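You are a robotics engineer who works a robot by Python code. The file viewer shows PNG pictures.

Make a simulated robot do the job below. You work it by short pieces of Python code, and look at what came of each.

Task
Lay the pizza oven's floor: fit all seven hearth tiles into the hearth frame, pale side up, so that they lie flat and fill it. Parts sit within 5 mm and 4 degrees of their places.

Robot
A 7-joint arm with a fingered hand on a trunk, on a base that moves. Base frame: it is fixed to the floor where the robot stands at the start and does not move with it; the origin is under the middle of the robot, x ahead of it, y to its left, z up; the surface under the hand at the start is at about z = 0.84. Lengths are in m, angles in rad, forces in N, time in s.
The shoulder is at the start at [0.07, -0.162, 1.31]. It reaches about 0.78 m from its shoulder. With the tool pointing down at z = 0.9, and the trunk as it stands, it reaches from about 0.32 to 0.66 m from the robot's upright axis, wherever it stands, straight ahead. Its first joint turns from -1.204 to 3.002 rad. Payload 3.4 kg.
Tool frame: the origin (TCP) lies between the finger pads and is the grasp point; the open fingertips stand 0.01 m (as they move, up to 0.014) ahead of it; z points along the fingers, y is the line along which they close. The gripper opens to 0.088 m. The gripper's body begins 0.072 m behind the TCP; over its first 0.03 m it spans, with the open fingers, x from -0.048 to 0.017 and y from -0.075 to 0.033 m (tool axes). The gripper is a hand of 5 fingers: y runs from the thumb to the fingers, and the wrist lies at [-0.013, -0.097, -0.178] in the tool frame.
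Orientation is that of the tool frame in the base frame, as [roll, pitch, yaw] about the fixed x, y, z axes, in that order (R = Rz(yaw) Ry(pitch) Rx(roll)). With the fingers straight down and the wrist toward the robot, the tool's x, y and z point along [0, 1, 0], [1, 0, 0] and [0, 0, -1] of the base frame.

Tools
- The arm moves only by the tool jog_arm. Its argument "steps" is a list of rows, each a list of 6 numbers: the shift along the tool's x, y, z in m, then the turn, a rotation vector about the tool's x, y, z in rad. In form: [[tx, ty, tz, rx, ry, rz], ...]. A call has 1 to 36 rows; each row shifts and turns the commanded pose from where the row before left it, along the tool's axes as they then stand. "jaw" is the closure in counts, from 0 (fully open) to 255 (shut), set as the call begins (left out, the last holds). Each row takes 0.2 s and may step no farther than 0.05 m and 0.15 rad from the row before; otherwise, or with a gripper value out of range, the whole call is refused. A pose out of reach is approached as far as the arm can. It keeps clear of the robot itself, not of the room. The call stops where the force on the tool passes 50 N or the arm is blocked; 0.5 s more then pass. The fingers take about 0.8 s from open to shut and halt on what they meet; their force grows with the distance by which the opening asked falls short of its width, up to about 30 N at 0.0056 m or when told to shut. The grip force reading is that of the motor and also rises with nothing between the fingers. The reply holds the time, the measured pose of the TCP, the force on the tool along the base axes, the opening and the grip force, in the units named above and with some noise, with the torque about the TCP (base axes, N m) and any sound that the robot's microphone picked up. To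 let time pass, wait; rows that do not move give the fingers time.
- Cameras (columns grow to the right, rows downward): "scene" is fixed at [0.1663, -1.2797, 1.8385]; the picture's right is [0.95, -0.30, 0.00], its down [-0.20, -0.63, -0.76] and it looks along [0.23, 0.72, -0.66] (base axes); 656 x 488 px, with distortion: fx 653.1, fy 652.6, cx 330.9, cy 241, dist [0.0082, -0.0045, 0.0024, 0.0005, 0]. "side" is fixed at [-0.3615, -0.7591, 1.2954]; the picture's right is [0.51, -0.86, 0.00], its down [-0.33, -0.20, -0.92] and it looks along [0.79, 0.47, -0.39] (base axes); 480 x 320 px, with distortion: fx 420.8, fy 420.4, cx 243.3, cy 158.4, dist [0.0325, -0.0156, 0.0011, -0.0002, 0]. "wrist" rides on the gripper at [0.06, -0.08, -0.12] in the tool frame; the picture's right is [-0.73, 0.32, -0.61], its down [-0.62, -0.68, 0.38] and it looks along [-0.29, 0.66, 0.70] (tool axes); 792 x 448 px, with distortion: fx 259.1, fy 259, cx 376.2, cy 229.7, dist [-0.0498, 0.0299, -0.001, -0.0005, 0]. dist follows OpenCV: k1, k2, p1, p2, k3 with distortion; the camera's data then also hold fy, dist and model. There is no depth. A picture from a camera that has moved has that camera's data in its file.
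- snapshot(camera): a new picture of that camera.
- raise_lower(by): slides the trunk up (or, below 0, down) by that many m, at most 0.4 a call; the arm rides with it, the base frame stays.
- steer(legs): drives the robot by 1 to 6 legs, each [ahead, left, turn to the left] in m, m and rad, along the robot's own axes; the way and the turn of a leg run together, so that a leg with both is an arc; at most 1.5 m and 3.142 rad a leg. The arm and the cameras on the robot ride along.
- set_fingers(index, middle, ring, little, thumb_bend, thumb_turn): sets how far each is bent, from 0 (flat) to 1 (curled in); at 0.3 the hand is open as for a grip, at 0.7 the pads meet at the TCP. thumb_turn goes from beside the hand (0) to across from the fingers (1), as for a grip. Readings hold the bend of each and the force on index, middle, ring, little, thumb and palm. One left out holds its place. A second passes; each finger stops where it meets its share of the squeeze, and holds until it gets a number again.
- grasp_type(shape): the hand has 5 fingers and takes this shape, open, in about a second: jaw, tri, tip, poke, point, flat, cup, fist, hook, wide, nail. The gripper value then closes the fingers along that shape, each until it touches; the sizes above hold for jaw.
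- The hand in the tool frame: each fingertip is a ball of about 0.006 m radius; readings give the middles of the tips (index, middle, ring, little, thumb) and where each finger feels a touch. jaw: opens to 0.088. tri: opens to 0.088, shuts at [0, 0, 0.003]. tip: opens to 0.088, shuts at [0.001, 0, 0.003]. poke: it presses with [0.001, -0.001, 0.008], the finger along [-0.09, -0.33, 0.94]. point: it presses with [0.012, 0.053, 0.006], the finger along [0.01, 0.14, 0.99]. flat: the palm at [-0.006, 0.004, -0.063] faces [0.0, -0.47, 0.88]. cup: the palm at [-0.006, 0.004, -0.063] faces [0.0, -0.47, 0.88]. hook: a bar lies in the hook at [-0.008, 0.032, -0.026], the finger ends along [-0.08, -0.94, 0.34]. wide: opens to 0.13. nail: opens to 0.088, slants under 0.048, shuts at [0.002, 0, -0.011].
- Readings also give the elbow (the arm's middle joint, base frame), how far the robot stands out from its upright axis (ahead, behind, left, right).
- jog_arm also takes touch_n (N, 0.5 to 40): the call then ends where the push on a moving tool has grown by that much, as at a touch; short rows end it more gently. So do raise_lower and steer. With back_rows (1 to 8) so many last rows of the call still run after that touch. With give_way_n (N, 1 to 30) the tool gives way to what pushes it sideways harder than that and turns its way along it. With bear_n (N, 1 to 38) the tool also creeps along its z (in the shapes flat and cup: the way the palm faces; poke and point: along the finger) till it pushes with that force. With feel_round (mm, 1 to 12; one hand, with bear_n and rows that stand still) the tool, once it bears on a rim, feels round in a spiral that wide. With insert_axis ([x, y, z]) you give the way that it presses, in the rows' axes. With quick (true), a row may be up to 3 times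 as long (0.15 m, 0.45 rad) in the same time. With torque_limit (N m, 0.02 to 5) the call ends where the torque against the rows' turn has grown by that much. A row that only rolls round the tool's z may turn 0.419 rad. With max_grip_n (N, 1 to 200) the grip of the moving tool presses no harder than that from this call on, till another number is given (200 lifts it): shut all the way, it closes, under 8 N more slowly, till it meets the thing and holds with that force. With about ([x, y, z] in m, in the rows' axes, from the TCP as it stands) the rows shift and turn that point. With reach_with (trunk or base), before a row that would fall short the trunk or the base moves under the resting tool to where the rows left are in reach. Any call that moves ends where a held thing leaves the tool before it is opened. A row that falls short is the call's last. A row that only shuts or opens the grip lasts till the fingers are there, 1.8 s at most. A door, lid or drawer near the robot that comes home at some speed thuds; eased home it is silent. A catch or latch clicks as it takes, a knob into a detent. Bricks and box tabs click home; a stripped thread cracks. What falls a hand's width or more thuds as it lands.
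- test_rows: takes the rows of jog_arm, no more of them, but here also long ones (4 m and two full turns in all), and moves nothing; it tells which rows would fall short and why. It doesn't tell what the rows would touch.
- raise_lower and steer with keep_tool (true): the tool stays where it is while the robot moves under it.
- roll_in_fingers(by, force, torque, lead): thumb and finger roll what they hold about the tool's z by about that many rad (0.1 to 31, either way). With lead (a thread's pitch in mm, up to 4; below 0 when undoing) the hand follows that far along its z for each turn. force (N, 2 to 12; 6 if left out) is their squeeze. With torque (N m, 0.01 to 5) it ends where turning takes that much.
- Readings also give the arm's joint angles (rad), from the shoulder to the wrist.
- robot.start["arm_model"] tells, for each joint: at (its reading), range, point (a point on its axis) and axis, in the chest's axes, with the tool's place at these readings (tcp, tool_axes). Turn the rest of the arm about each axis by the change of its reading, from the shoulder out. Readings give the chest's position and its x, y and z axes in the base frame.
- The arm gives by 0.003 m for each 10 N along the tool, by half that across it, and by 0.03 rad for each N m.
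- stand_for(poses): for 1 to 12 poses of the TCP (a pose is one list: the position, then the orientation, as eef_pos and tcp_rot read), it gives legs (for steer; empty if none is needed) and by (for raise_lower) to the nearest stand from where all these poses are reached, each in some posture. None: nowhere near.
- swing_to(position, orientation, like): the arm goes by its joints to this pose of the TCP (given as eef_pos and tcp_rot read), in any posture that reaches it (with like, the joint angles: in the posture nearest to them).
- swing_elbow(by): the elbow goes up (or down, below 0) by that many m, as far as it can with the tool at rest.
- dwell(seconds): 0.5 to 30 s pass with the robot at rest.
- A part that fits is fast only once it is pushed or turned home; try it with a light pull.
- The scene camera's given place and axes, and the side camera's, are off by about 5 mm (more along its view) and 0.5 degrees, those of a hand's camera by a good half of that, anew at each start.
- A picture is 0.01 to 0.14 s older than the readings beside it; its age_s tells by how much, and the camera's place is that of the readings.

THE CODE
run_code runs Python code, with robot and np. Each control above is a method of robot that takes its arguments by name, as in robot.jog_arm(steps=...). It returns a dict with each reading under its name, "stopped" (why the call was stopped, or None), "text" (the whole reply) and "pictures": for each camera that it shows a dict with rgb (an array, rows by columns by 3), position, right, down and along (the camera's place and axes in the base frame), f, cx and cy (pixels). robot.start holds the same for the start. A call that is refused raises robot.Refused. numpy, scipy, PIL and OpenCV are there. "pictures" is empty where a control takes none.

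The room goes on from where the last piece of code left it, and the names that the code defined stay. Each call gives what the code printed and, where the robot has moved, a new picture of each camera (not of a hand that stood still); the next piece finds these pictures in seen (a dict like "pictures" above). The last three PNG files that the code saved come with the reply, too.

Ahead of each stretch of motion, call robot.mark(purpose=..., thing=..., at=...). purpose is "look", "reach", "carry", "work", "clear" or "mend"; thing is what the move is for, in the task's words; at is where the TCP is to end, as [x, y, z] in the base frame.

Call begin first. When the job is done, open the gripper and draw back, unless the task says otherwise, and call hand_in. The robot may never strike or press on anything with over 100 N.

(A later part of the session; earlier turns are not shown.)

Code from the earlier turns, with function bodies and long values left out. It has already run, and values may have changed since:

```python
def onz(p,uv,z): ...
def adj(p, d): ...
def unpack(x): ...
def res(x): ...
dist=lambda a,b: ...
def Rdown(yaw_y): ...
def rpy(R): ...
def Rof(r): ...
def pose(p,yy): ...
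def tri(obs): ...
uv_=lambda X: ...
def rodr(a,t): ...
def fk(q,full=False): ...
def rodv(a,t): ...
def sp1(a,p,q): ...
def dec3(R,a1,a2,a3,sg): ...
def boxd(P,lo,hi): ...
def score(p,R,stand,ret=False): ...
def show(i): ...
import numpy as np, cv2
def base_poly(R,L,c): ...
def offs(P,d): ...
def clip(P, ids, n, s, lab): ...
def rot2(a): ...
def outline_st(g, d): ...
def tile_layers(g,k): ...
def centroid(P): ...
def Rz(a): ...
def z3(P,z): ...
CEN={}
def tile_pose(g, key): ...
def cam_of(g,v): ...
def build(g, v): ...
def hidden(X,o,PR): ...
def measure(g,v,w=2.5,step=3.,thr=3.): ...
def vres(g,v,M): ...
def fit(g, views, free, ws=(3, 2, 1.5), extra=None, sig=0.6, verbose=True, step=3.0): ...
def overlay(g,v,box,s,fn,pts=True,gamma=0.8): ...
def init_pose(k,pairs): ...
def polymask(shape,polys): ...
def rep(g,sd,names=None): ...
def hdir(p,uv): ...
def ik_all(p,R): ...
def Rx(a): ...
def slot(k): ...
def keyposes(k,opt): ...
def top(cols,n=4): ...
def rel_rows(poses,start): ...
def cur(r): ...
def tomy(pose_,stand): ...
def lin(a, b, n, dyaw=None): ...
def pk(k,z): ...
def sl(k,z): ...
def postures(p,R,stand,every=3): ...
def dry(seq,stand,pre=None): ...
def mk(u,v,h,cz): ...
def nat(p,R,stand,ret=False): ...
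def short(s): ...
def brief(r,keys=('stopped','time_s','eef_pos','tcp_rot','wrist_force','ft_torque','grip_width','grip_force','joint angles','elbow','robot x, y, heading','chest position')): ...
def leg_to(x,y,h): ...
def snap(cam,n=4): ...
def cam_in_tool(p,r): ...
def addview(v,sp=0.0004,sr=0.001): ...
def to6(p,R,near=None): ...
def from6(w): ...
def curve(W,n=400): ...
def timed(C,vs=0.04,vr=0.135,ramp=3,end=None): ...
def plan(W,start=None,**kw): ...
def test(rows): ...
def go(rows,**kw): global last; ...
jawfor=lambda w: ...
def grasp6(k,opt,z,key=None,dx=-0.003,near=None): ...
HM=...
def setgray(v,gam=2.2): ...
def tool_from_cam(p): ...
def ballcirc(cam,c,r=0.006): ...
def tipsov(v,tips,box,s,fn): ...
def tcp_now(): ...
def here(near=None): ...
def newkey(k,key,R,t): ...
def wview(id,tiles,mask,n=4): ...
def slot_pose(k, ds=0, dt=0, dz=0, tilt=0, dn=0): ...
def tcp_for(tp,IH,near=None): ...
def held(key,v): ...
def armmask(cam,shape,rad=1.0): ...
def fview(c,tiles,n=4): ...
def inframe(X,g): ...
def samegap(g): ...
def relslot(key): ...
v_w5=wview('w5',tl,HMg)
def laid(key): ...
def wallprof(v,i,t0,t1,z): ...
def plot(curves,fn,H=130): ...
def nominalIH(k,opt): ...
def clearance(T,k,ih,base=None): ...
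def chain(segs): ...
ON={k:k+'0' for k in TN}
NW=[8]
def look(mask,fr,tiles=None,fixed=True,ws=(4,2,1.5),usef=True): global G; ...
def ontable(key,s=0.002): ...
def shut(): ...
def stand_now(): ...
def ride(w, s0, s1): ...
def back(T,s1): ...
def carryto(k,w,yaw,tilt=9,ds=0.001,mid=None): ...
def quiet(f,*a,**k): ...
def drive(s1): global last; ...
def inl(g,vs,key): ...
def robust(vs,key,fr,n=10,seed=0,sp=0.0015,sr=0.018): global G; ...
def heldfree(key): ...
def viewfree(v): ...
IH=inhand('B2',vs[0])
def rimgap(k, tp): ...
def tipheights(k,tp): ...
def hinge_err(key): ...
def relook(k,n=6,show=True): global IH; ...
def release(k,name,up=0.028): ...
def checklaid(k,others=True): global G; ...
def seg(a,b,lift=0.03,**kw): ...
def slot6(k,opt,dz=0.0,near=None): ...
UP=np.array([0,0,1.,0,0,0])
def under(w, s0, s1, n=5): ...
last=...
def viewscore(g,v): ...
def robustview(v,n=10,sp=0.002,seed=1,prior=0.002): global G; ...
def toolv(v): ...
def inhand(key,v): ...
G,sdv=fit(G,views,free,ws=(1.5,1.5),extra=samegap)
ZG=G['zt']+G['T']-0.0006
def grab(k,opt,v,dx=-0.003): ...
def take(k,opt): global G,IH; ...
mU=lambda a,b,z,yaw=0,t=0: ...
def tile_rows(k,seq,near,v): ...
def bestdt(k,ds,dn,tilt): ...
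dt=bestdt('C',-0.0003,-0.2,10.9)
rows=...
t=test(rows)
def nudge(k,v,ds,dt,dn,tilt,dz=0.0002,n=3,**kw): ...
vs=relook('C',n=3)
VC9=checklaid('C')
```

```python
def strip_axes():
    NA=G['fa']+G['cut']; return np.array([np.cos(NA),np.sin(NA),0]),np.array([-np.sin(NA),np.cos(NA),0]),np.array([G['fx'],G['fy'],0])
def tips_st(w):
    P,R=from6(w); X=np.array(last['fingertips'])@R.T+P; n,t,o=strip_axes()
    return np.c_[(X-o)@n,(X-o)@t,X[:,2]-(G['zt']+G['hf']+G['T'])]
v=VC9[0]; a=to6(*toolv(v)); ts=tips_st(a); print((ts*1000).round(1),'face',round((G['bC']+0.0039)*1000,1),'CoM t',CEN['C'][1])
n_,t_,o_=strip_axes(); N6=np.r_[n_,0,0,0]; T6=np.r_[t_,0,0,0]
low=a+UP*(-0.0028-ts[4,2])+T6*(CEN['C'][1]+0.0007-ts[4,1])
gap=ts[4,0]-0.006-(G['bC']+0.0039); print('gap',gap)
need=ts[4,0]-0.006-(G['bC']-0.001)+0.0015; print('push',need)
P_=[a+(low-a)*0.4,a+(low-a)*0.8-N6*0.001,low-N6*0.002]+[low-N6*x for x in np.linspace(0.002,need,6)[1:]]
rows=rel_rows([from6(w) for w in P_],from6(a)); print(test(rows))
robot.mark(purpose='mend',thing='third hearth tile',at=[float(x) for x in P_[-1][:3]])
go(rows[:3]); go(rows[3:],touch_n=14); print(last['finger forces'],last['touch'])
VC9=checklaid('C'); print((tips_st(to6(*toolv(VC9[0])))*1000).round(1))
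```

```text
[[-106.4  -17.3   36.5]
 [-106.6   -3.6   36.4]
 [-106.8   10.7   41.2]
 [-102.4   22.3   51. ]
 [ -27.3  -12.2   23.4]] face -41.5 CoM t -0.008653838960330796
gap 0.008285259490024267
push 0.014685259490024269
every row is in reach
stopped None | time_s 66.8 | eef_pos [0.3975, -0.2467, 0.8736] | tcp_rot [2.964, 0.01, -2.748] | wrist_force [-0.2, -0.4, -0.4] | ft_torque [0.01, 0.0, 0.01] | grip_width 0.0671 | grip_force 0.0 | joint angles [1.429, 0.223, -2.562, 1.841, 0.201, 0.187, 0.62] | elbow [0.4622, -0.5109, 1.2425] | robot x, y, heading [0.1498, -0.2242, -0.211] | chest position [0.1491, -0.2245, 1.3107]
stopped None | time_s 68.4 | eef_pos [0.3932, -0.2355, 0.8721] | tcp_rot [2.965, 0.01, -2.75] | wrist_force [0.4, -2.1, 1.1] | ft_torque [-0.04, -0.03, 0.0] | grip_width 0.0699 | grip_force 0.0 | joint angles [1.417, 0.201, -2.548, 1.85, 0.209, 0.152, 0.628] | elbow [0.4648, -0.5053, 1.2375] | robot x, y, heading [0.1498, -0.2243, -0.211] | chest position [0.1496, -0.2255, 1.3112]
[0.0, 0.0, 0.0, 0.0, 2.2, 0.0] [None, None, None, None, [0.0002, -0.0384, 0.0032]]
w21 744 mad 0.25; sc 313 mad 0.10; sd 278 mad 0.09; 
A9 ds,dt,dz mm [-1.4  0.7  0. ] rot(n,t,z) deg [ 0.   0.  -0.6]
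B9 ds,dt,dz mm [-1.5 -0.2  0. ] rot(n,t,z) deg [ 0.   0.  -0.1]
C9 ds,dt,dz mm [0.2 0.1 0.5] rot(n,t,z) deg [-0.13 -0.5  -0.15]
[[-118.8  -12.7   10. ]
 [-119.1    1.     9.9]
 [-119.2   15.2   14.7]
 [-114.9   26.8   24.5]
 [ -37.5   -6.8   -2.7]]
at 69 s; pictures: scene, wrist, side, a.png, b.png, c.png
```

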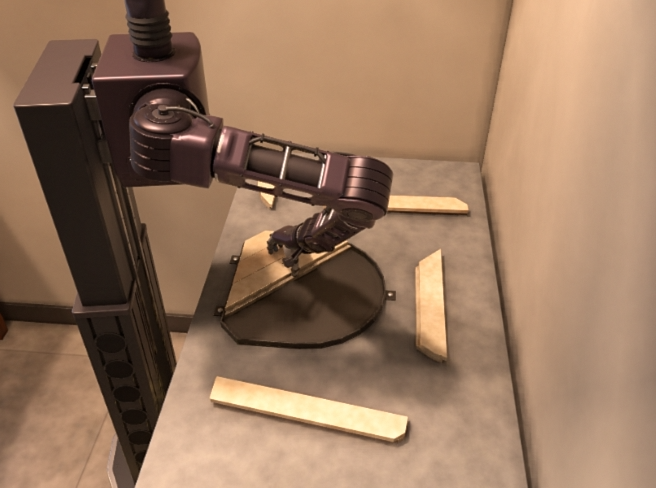

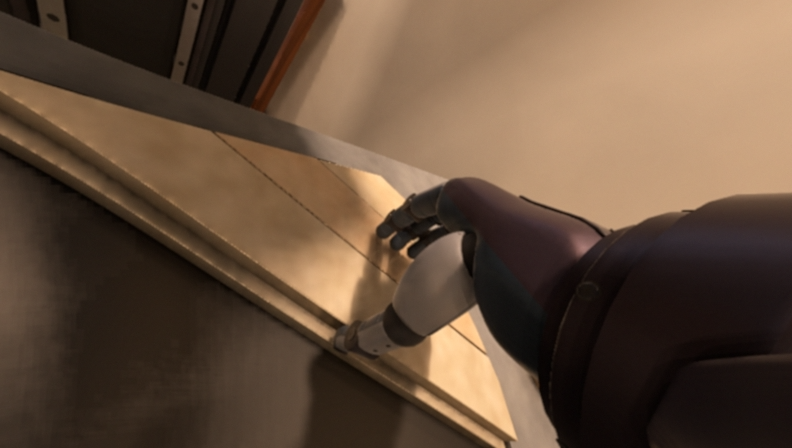

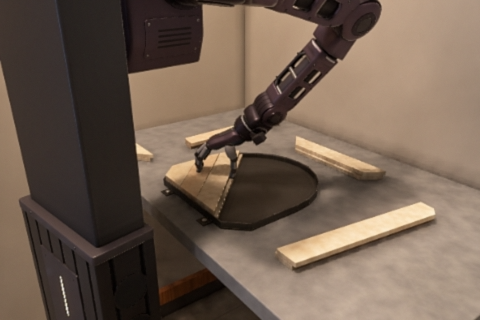

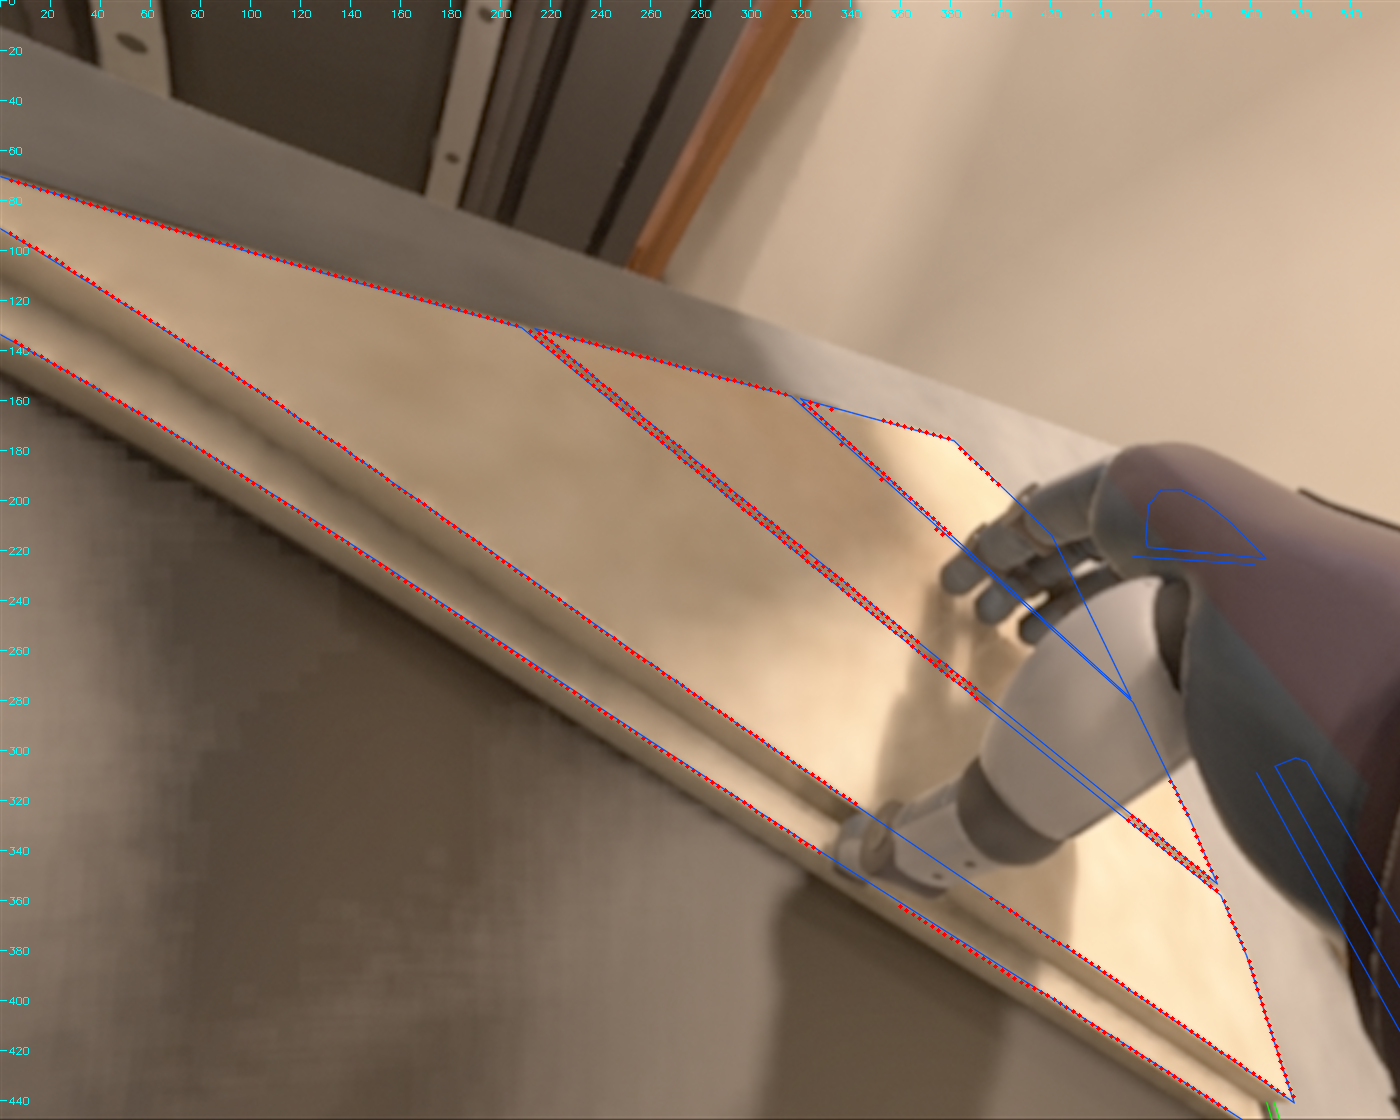

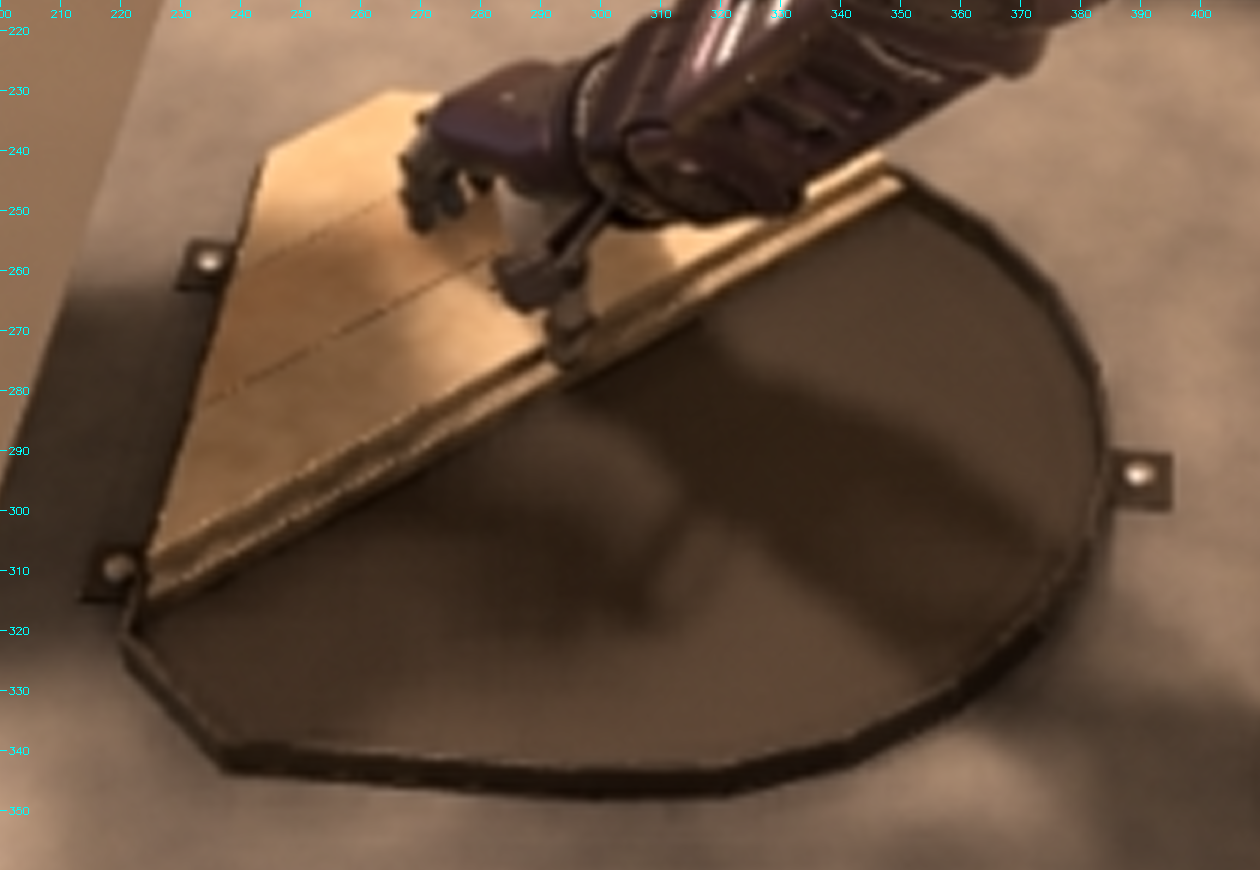

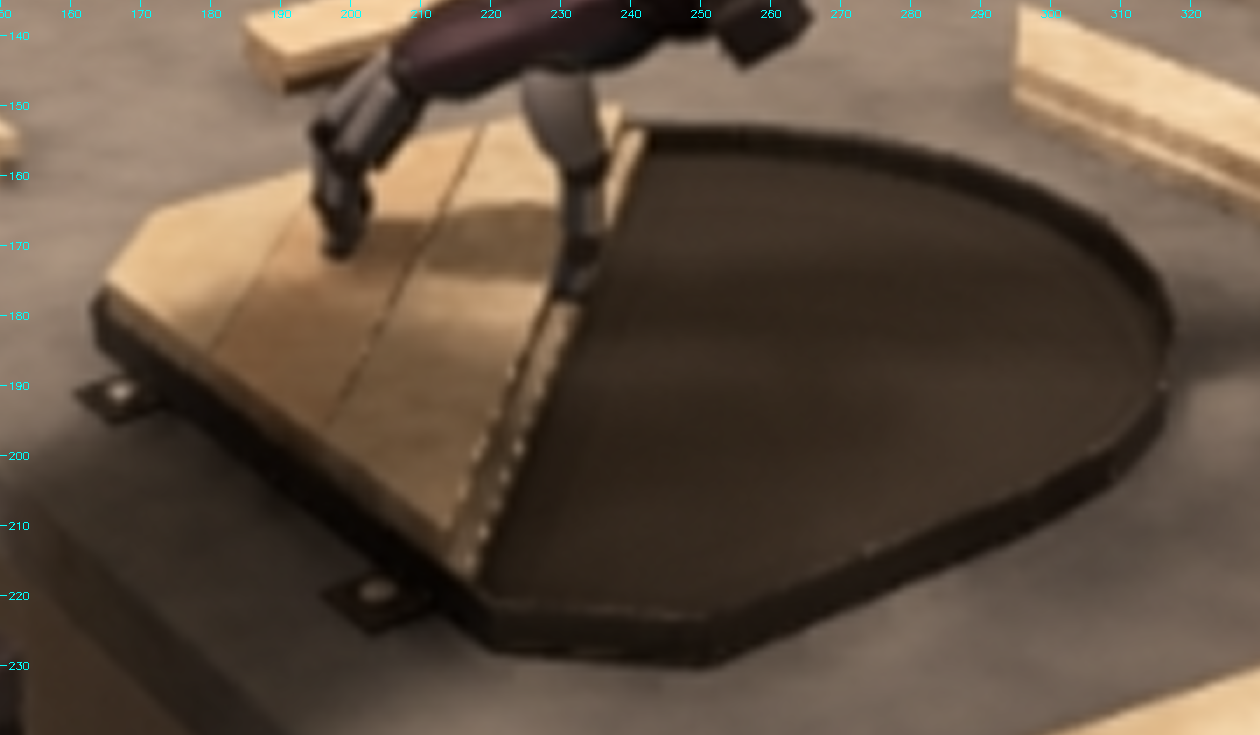

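```python
src=open('fit.py').read()
src=src.replace("""            if lab[2]=='l' and fac<0""","""            if lab[0][1]=='9' and lab[2] in('o','l'):
                j=TN.index(lab[0][0])+(1 if lab[2]=='l' else -1)
                if TN[j]+'9' in v['tiles'] and not v.get('seams'): continue
            if lab[2]=='l' and fac<0""")
open('fit.py','w').write(src); exec(src)
def refit_laid(vs,sp=0.002):
    global G
    fr=viewfree(vs[0]) if vs[0]['cam']=='wr' else {}
    for t in vs[0]['tiles']:
        if t[1]=='9': fr.update({t+'x':(G[t+'x'],sp),t+'y':(G[t+'y'],sp),t+'n':(G[t+'n'],.006)})
    G,s_=fit(G,vs,fr,ws=(3,2,1.5))
    for t in vs[0]['tiles']:
        if t[1]=='9': relslot(t)
refit_laid(VC9)
w0=here(); gD=grasp6('D',1,ZG); pre=gD+0.035*UP
T,rows=plan([w0+0.025*UP+N6*0.008,w0+0.05*UP+N6*0.05+[0,0,0,-4,2,0],pre+[0.01,0.06,0.03,6,0,0],pre],start=w0); t=chain([T,[gD],[gD+0.06*UP]]); print(len(rows),t)
robot.mark(purpose='reach',thing='fourth hearth tile',at=[float(x) for x in gD[:3]])
def approach_look():
    id='w%d'%NW[0]; NW[0]+=1
    v=wview(id,list(ON.values()),HM); v['close']=True; v['use']=v_w5['use']; robustview(v); overlay(G,v,(0,0,560,448),2.5,'a.png'); return v
if t.startswith('every'):
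    go(rows); vD=approach_look(); print(to6(*toolv(vD))-gD)
```

```text
w21 530 mad 0.21; sc 285 mad 0.10; sd 267 mad 0.08; 
A9 ds,dt,dz mm [-0.9  0.4  0. ] rot(n,t,z) deg [ 0.   0.  -0.5]
B9 ds,dt,dz mm [-1.4  0.1  0. ] rot(n,t,z) deg [ 0.    0.   -0.03]
C9 ds,dt,dz mm [-1.1  0.8  0. ] rot(n,t,z) deg [ 0.    0.   -0.21]
segment ends at rows [13, 14, 15]
13 every row is in reach
stopped None | time_s 72.3 | eef_pos [0.3367, -0.6075, 0.8961] | tcp_rot [3.139, 0.006, 2.593] | wrist_force [0.0, 0.8, -0.2] | ft_torque [0.02, -0.04, -0.01] | grip_width 0.067 | grip_force 0.1 | joint angles [1.29, 1.559, -2.227, 1.829, -0.726, 0.48, 1.309] | elbow [0.1366, -0.7025, 1.2838] | robot x, y, heading [0.1498, -0.2242, -0.211] | chest position [0.1471, -0.2261, 1.308]
scores [500, 500, 500, 500, 500, 500, 500, 500, 337, 302] view [0.2, -0.1, -0.5, 1.9, 0.7, 1.8]
[-0.00091475  0.00006013  0.03565024  0.07224913 -0.04565156 -0.23160574]
at 72 s; pictures: scene, wrist, side, a.png
```

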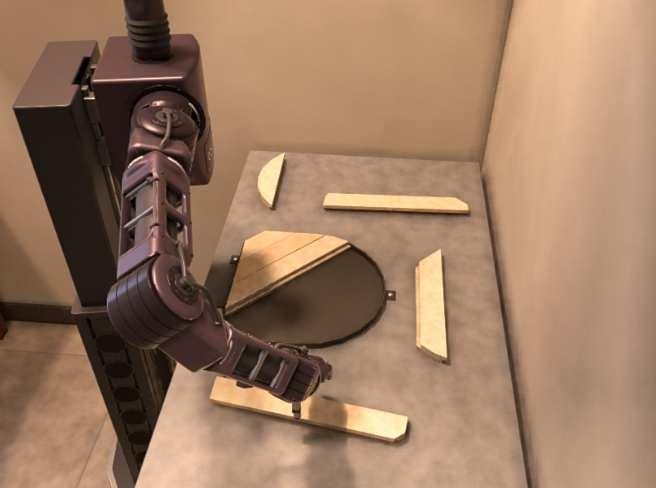

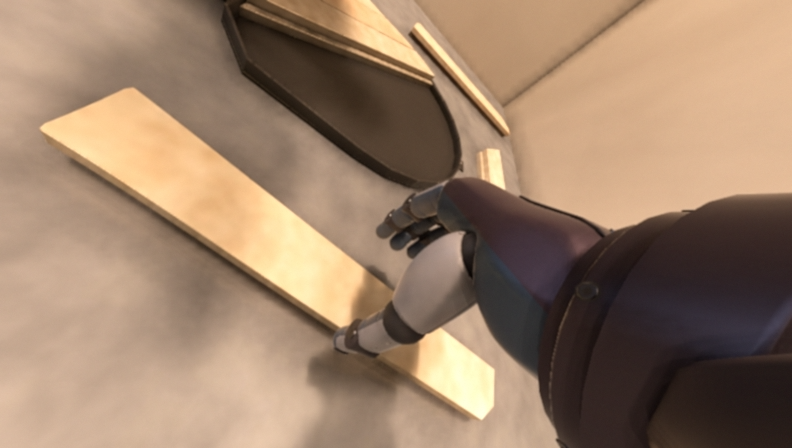

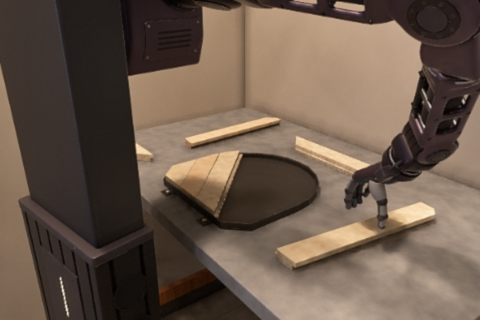

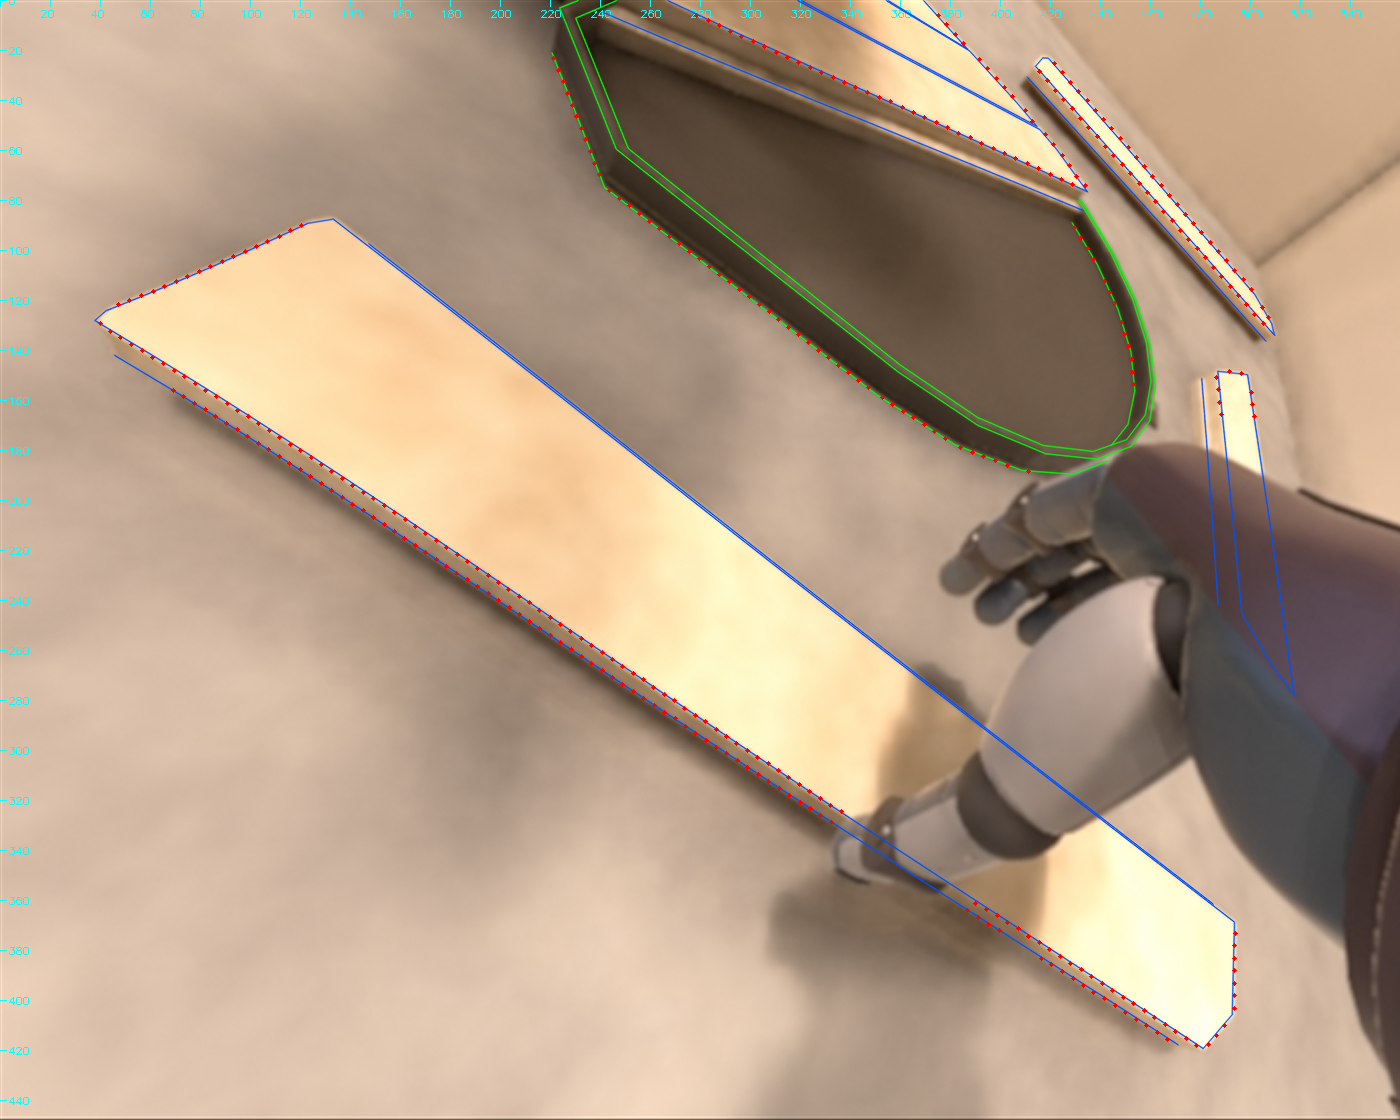

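```python
s0=stand_now(); gE=grasp6('E',1,ZG); pD=slot6('D',1); pE=slot6('E',1); print(gE,pD,pE)
lift=gD+0.06*UP
for u,v in[(0.05,0.13),(0.1,0.1),(0.1,0.04),(0.15,0.06),(0.05,0.06)]:
    out=[]
    for h in(-5,5,15,25,35):
        s1=np.array(mk(u,v,h,s0[3])); w1=ride(lift,s0,s1)
        m=min(score(*from6(w),s1) for w in(gE,gE+0.04*UP,pD,pE))
        if m<0.1: out.append('-'); continue
        segs=[seg(w1,pD+0.02*UP,0.0)[0],[pD],seg(pD+0.02*UP,gE+0.03*UP,0.02)[0],[gE],seg(gE+0.02*UP,pE+0.02*UP,0.03)[0],[pE]]
        out.append('%d:%.2f %s'%(h,m,short(quiet(chain,[[gD],[lift]]+[back(T,s1) for T in segs]))))
    print(u,v,out)
```

```text
[ 0.70980124 -0.09014696  0.86136349 69.60855483  0.          0.        ] [  0.40832312  -0.29956468   0.87030181 -67.72219093   9.5          0.        ] [  0.42972526  -0.34446798   0.87030016 -67.72219093   9.5         -0.        ]
0.05 0.13 ['-', '-', '-', '25:0.24 OK', '35:0.33 OK']
0.1 0.1 ['-', '5:0.24 OK', '15:0.25 OK', '-', '35:0.25 13,20|j3, 7 |0.021']
0.1 0.04 ['-', '5:0.11 OK', '15:0.16 OK', '-', '-']
0.15 0.06 ['-', '-', '-', '-', '35:0.13 11,12,13,14,15,21|j3, 7 |0.011']
0.05 0.06 ['-', '-', '-', '25:0.14 OK', '35:0.10 OK']
at 72 s; pictures: scene, wrist, side
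```

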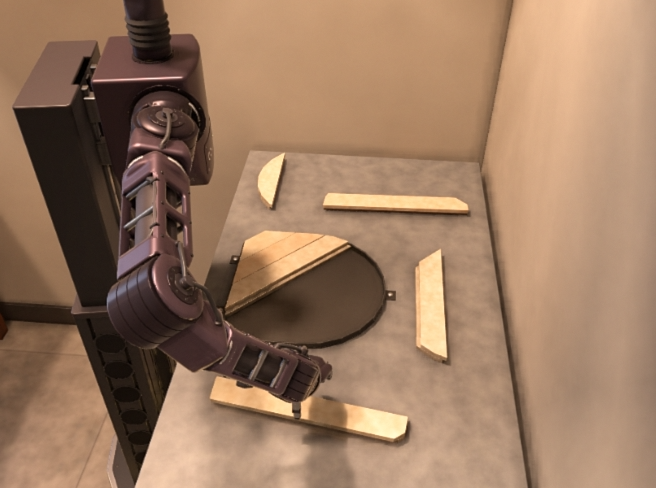

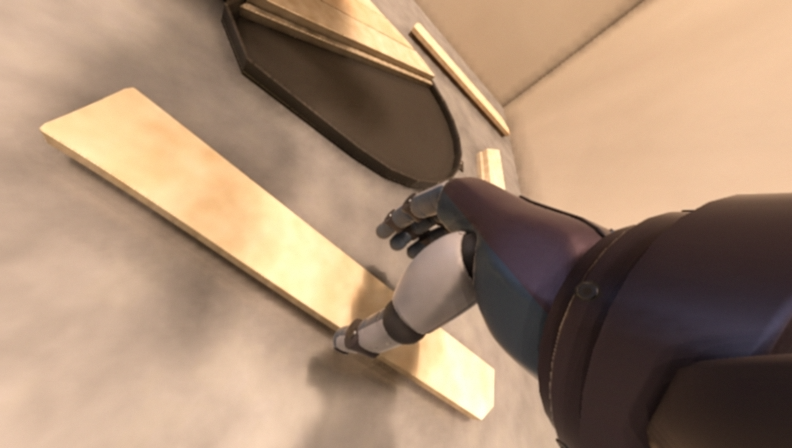

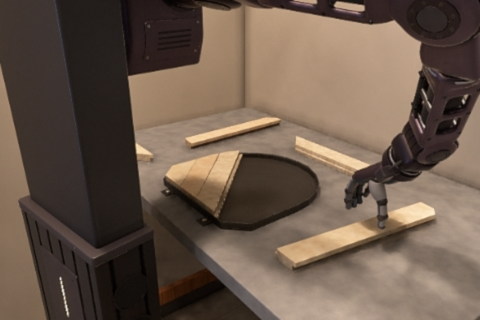

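```python
ZG=G['zt']+G['T']-0.0003
e=grab('D',1,vD)
if abs(e[2])<0.0017 and np.hypot(e[0],e[1])<0.004 and not last['stopped']:
    shut(); v=take('D',1); overlay(G,v,(0,0,560,448),2.5,'a.png')
```

```text
to go [ 0.0017  0.0012 -0.0354 -0.0722  0.0457  0.2316]
stopped None | time_s 73.5 | eef_pos [0.3363, -0.6063, 0.8618] | tcp_rot [3.141, -0.004, 2.594] | wrist_force [-0.1, 0.9, 0.5] | ft_torque [0.02, -0.01, 0.03] | grip_width 0.067 | grip_force 0.1 | joint angles [1.161, 1.443, -2.218, 1.721, -0.456, 0.422, 1.056] | elbow [0.1679, -0.7035, 1.2668] | robot x, y, heading [0.1498, -0.2242, -0.211] | chest position [0.1474, -0.2261, 1.308]
scores [627, 627, 627, 627, 627, 627] view [0.2, 0.7, -1.3, -0.1, 1.0, 0.1]
error mm (tool axes) [ 0.7 -0.2 -0.6] [ 0.01 -0.07  0.25] [0.0, 0.0, 0.0, 0.0, 0.0, 0.0]
stopped None | time_s 75.0 | eef_pos [0.3363, -0.6065, 0.8619] | tcp_rot [3.141, -0.002, 2.594] | wrist_force [1.0, 0.0, 0.0] | ft_torque [0.0, -0.02, 0.02] | grip_width 0.0414 | grip_force 30.0 | joint angles [1.161, 1.443, -2.218, 1.721, -0.459, 0.422, 1.058] | elbow [0.1688, -0.7037, 1.2676] | robot x, y, heading [0.1498, -0.2242, -0.211] | chest position [0.1472, -0.2262, 1.308]
[12.5, 7.2, 2.9, 0.0, 22.6, 0.0] [[0.0057, 0.0256, 0.0042], [-0.0093, 0.0275, 0.0042], [-0.023, 0.0271, -0.0003], [-0.0358, 0.0229, -0.0093], [-0.0002, -0.0287, 0.0028]] [[0.005, 0.0228, 0.0038], [-0.0088, 0.0229, 0.0039], [-0.0231, 0.0234, 0.0001], None, [0.0003, -0.0259, 0.0035]]
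scores [633, 633, 633, 633, 633, 633] view [0.2, 0.7, -1.2, -0.4, 1.3, -0.0]
w24 802 mad 0.18; 
in hand [-0.0036  0.0027  0.0217] [-0.18  0.02 -0.06]
at 75 s; pictures: scene, wrist, side, a.png
```

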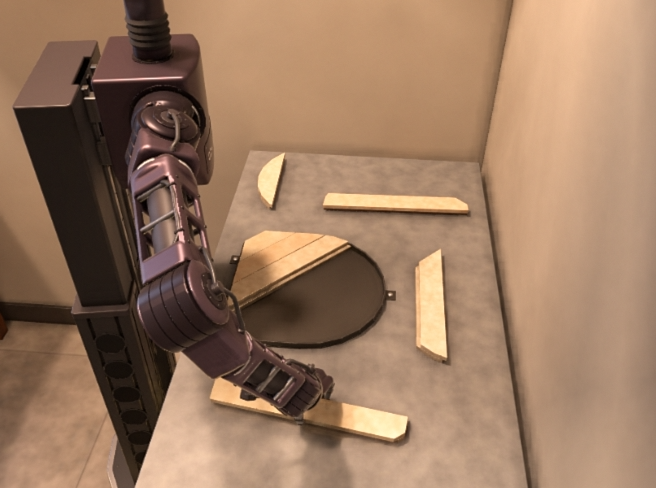

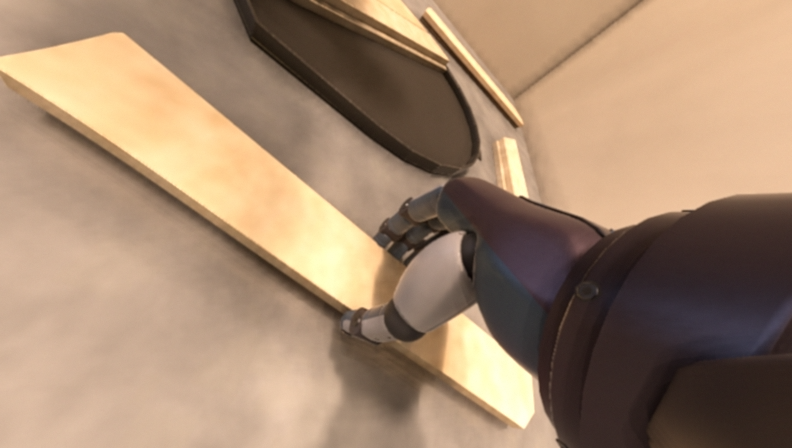

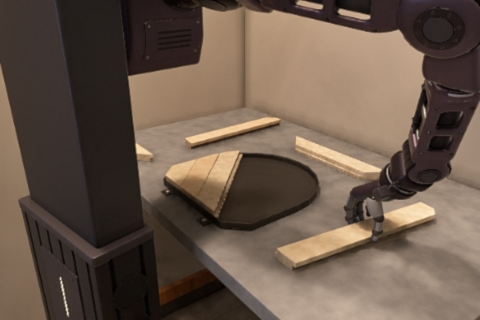

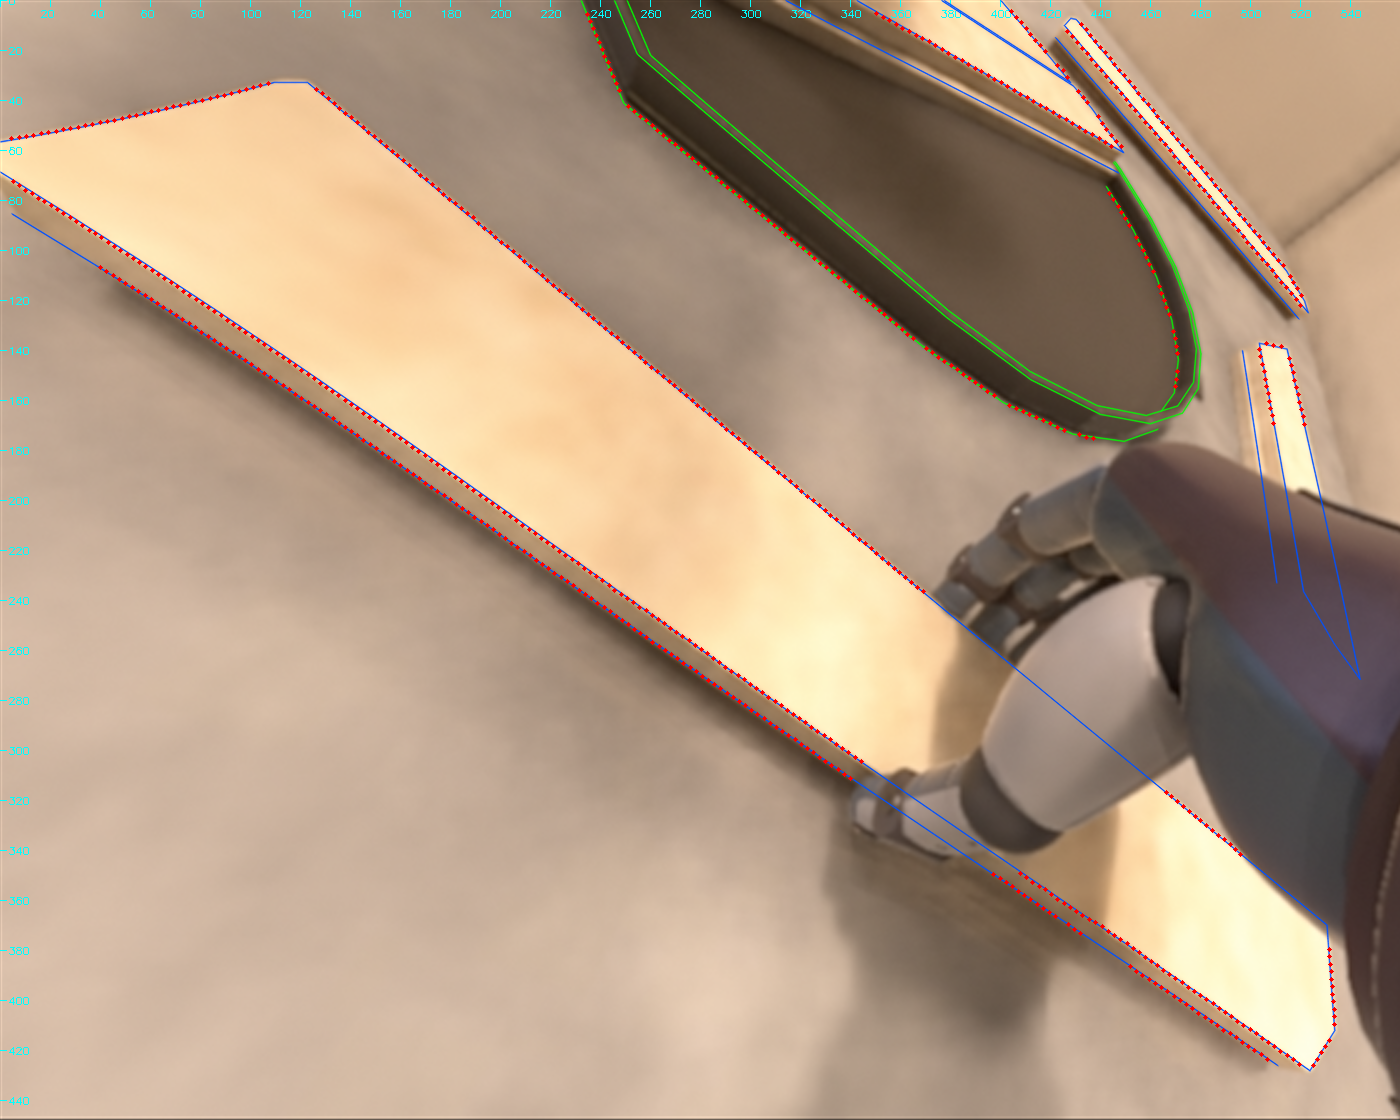

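```python
w0=here(); s0=stand_now(); fin=tcp_for(slot_pose('D',tilt=9.5),IH,-68); tg=tcp_for(slot_pose('D',dz=0.022,tilt=9.5),IH,-68)
T1,rows1=plan([w0+0.035*UP,w0+[0,0,0.06,-6,0,0],w0+[0.0,0.0,0.07,-45,0,0]],start=w0,vr=0.125,ramp=3)
def down_to(w1): return plan([np.r_[(w1[:2]+tg[:2])/2,w1[2],(w1[3]+tg[3])/2,4,0],np.r_[tg[:2],0.92,tg[3]+7,tg[4:]],tg],start=w1,vr=0.125,ramp=4)
for u,v,h in[(0.1,0.105,6),(0.11,0.11,5),(0.11,0.1,8),(0.1,0.115,10),(0.12,0.11,2)]:
    s1=np.array(mk(u,v,h,s0[3])); w1=ride(T1[-1],s0,s1); T2,_=down_to(w1); out=[]
    for ex in(0,8):
        segs=[T2,[fin+[0,0,0,-ex,0,0]],seg(pD+0.02*UP,gE+0.03*UP,0.02)[0],[gE],seg(gE+0.02*UP,pE+0.02*UP,0.03)[0],[pE+[0,0,0,-ex,0,0]]]
        out.append(short(quiet(chain,[T1]+[back(T,s1) for T in segs])))
    print(u,v,h,out,w1.round(3),[round(score(*from6(w),s1),2) for w in(pD,gE+0.04*UP,gE,pE)],clearance(T2,'D',IH,list(s1[:3])).min(0).round(3))
print(clearance(T1,'D',IH).round(3))
```

```text
0.1 0.105 6 ['OK', 'OK'] [ 0.429 -0.246  0.931 31.734 -0.002  0.239] [np.float64(0.25), np.float64(0.64), np.float64(0.45), np.float64(0.41)] [0.281 0.364 0.866 0.234]
0.11 0.11 5 ['OK', 'OK'] [ 0.435 -0.25   0.931 30.734 -0.002  0.239] [np.float64(0.24), np.float64(0.69), np.float64(0.53), np.float64(0.4)] [0.275 0.365 0.866 0.234]
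0.11 0.1 8 ['OK', 'OK'] [ 0.446 -0.244  0.931 33.734 -0.002  0.239] [np.float64(0.25), np.float64(0.7), np.float64(0.57), np.float64(0.38)] [0.263 0.359 0.866 0.234]
0.1 0.115 10 ['OK', 'OK'] [ 0.453 -0.215  0.931 35.734 -0.002  0.239] [np.float64(0.31), np.float64(0.67), np.float64(0.55), np.float64(0.47)] [0.265 0.34  0.866 0.234]
0.12 0.11 2 ['OK', 'OK'] [ 0.427 -0.269  0.931 27.734 -0.002  0.239] [np.float64(0.21), np.float64(0.67), np.float64(0.56), np.float64(0.37)] [0.28  0.377 0.866 0.234]
[[0.206 0.826 0.85  0.21 ]
 [0.206 0.819 0.87  0.209]
 [0.208 0.804 0.884 0.208]
 [0.212 0.787 0.893 0.209]
 [0.218 0.771 0.899 0.213]
 [0.226 0.756 0.903 0.213]
 [0.236 0.743 0.906 0.217]
 [0.246 0.734 0.908 0.223]
 [0.254 0.728 0.909 0.229]
 [0.258 0.725 0.91  0.232]]
at 75 s; pictures: scene, wrist, side
```

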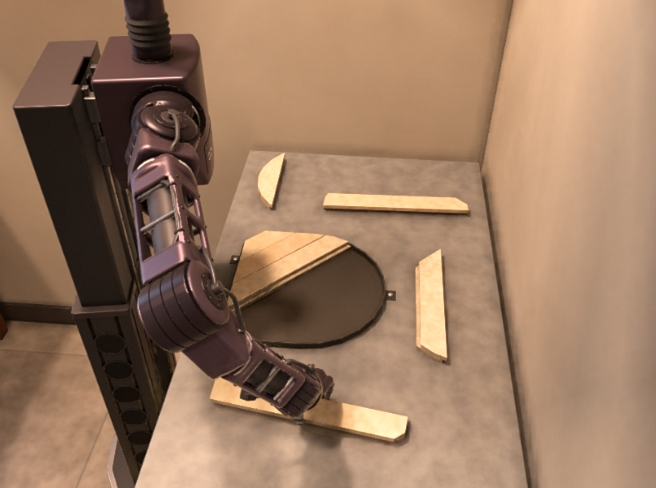

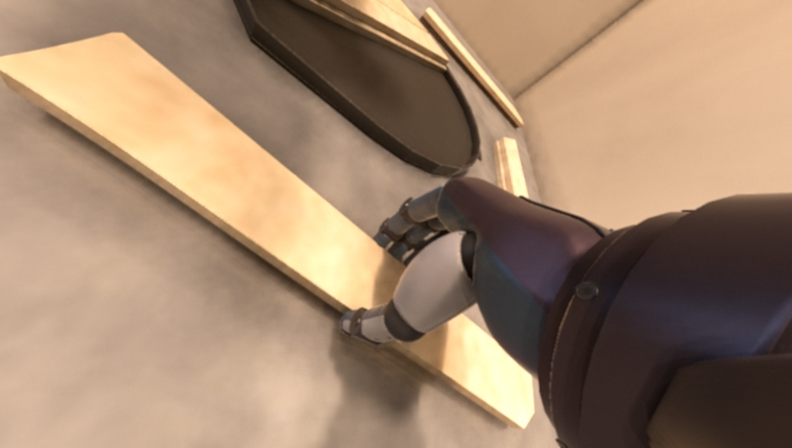

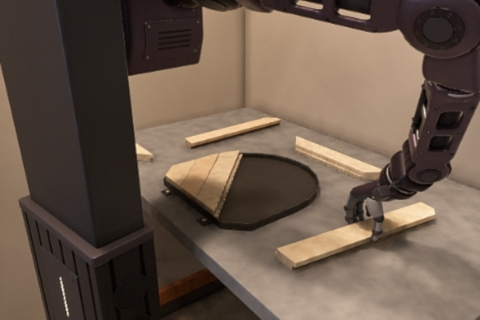

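```python
s1=np.array(mk(0.10,0.11,6,s0[3]))
robot.mark(purpose='carry',thing='fourth hearth tile',at=[float(x) for x in fin[:3]])
t=test(rows1); print(t)
if t.startswith('every'):
    go(rows1); print(last['finger forces'],last['touch'])
    if not last['stopped'] and last['wrist_force'][2]<-4:
        vs=relook('D',n=6,show=False); R,tt=tile_pose(G,'D2')
        if abs(R[2,1])<0.06:
            drive(s1); print(last['finger forces'],last['touch']); vs=relook('D',n=8)
```

```text
every row is in reach
stopped None | time_s 77.8 | eef_pos [0.3368, -0.6069, 0.9317] | tcp_rot [3.141, -0.006, 1.808] | wrist_force [-0.4, -0.2, -6.5] | ft_torque [0.06, 0.05, 0.02] | grip_width 0.0329 | grip_force 30.1 | joint angles [0.709, 1.599, -1.838, 2.039, -0.719, -0.225, 1.862] | elbow [0.1227, -0.7013, 1.3337] | robot x, y, heading [0.1498, -0.2242, -0.211] | chest position [0.1485, -0.2268, 1.3535]
[16.0, 10.0, 4.5, 0.0, 30.7, 0.0] [[0.0035, 0.0231, 0.0035], [-0.0094, 0.0235, 0.0043], [-0.0227, 0.0228, 0.0013], None, [-0.001, -0.0264, 0.0038]]
scores [706, 702, 702, 659, 446, 384]
w25 710 mad 0.21; sc 283 mad 0.15; sd 359 mad 0.13; 
in hand [-0.003   0.0029  0.0227] change mm [0.6 0.1 1. ] [ 1.2  -0.95 -0.67] view [-0.9, -0.0, 0.3, -0.2, -0.3, -1.4]
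D2 hinge ds,dt,dz mm [ 237.5 -149.8   65.4] yaw 80.61 roll 1.19 tilt -0.95 rim None tips [57.2 56.7 60.4 69.9 57.2]
stopped None | time_s 80.0 | eef_pos [0.4339, -0.2489, 0.9303] | tcp_rot [3.14, -0.007, 2.126] | wrist_force [-0.4, -0.1, -7.0] | ft_torque [0.01, 0.03, -0.01] | grip_width 0.0329 | grip_force 29.8 | joint angles [0.712, 1.599, -1.84, 2.033, -0.73, -0.218, 1.873] | elbow [0.2567, -0.4007, 1.3328] | robot x, y, heading [0.1333, 0.0565, 0.105] | chest position [0.1335, 0.0519, 1.3544]
[15.9, 9.9, 4.6, 0.0, 30.7, 0.0] [[0.0034, 0.0226, 0.0034], [-0.0095, 0.0223, 0.0042], [-0.0233, 0.0225, 0.0007], None, [-0.0011, -0.0263, 0.0034]]
scores [611, 610, 610, 608, 550, 356, 284, 270]
w26 969 mad 0.30; sc 346 mad 0.14; sd 321 mad 0.09; 
in hand [-0.0036  0.0029  0.0231] change mm [-0.6  0.1  0.4] [-0.35  0.21  0.34] view [1.3, -0.3, -2.5, -0.6, 0.3, 0.1]
D2 hinge ds,dt,dz mm [-65.7  75.1  64.8] yaw 99.19 roll 1.04 tilt -0.71 rim None tips [57.1 56.5 60.2 69.7 57.1]
at 80 s; pictures: scene, wrist, side, a.png
```

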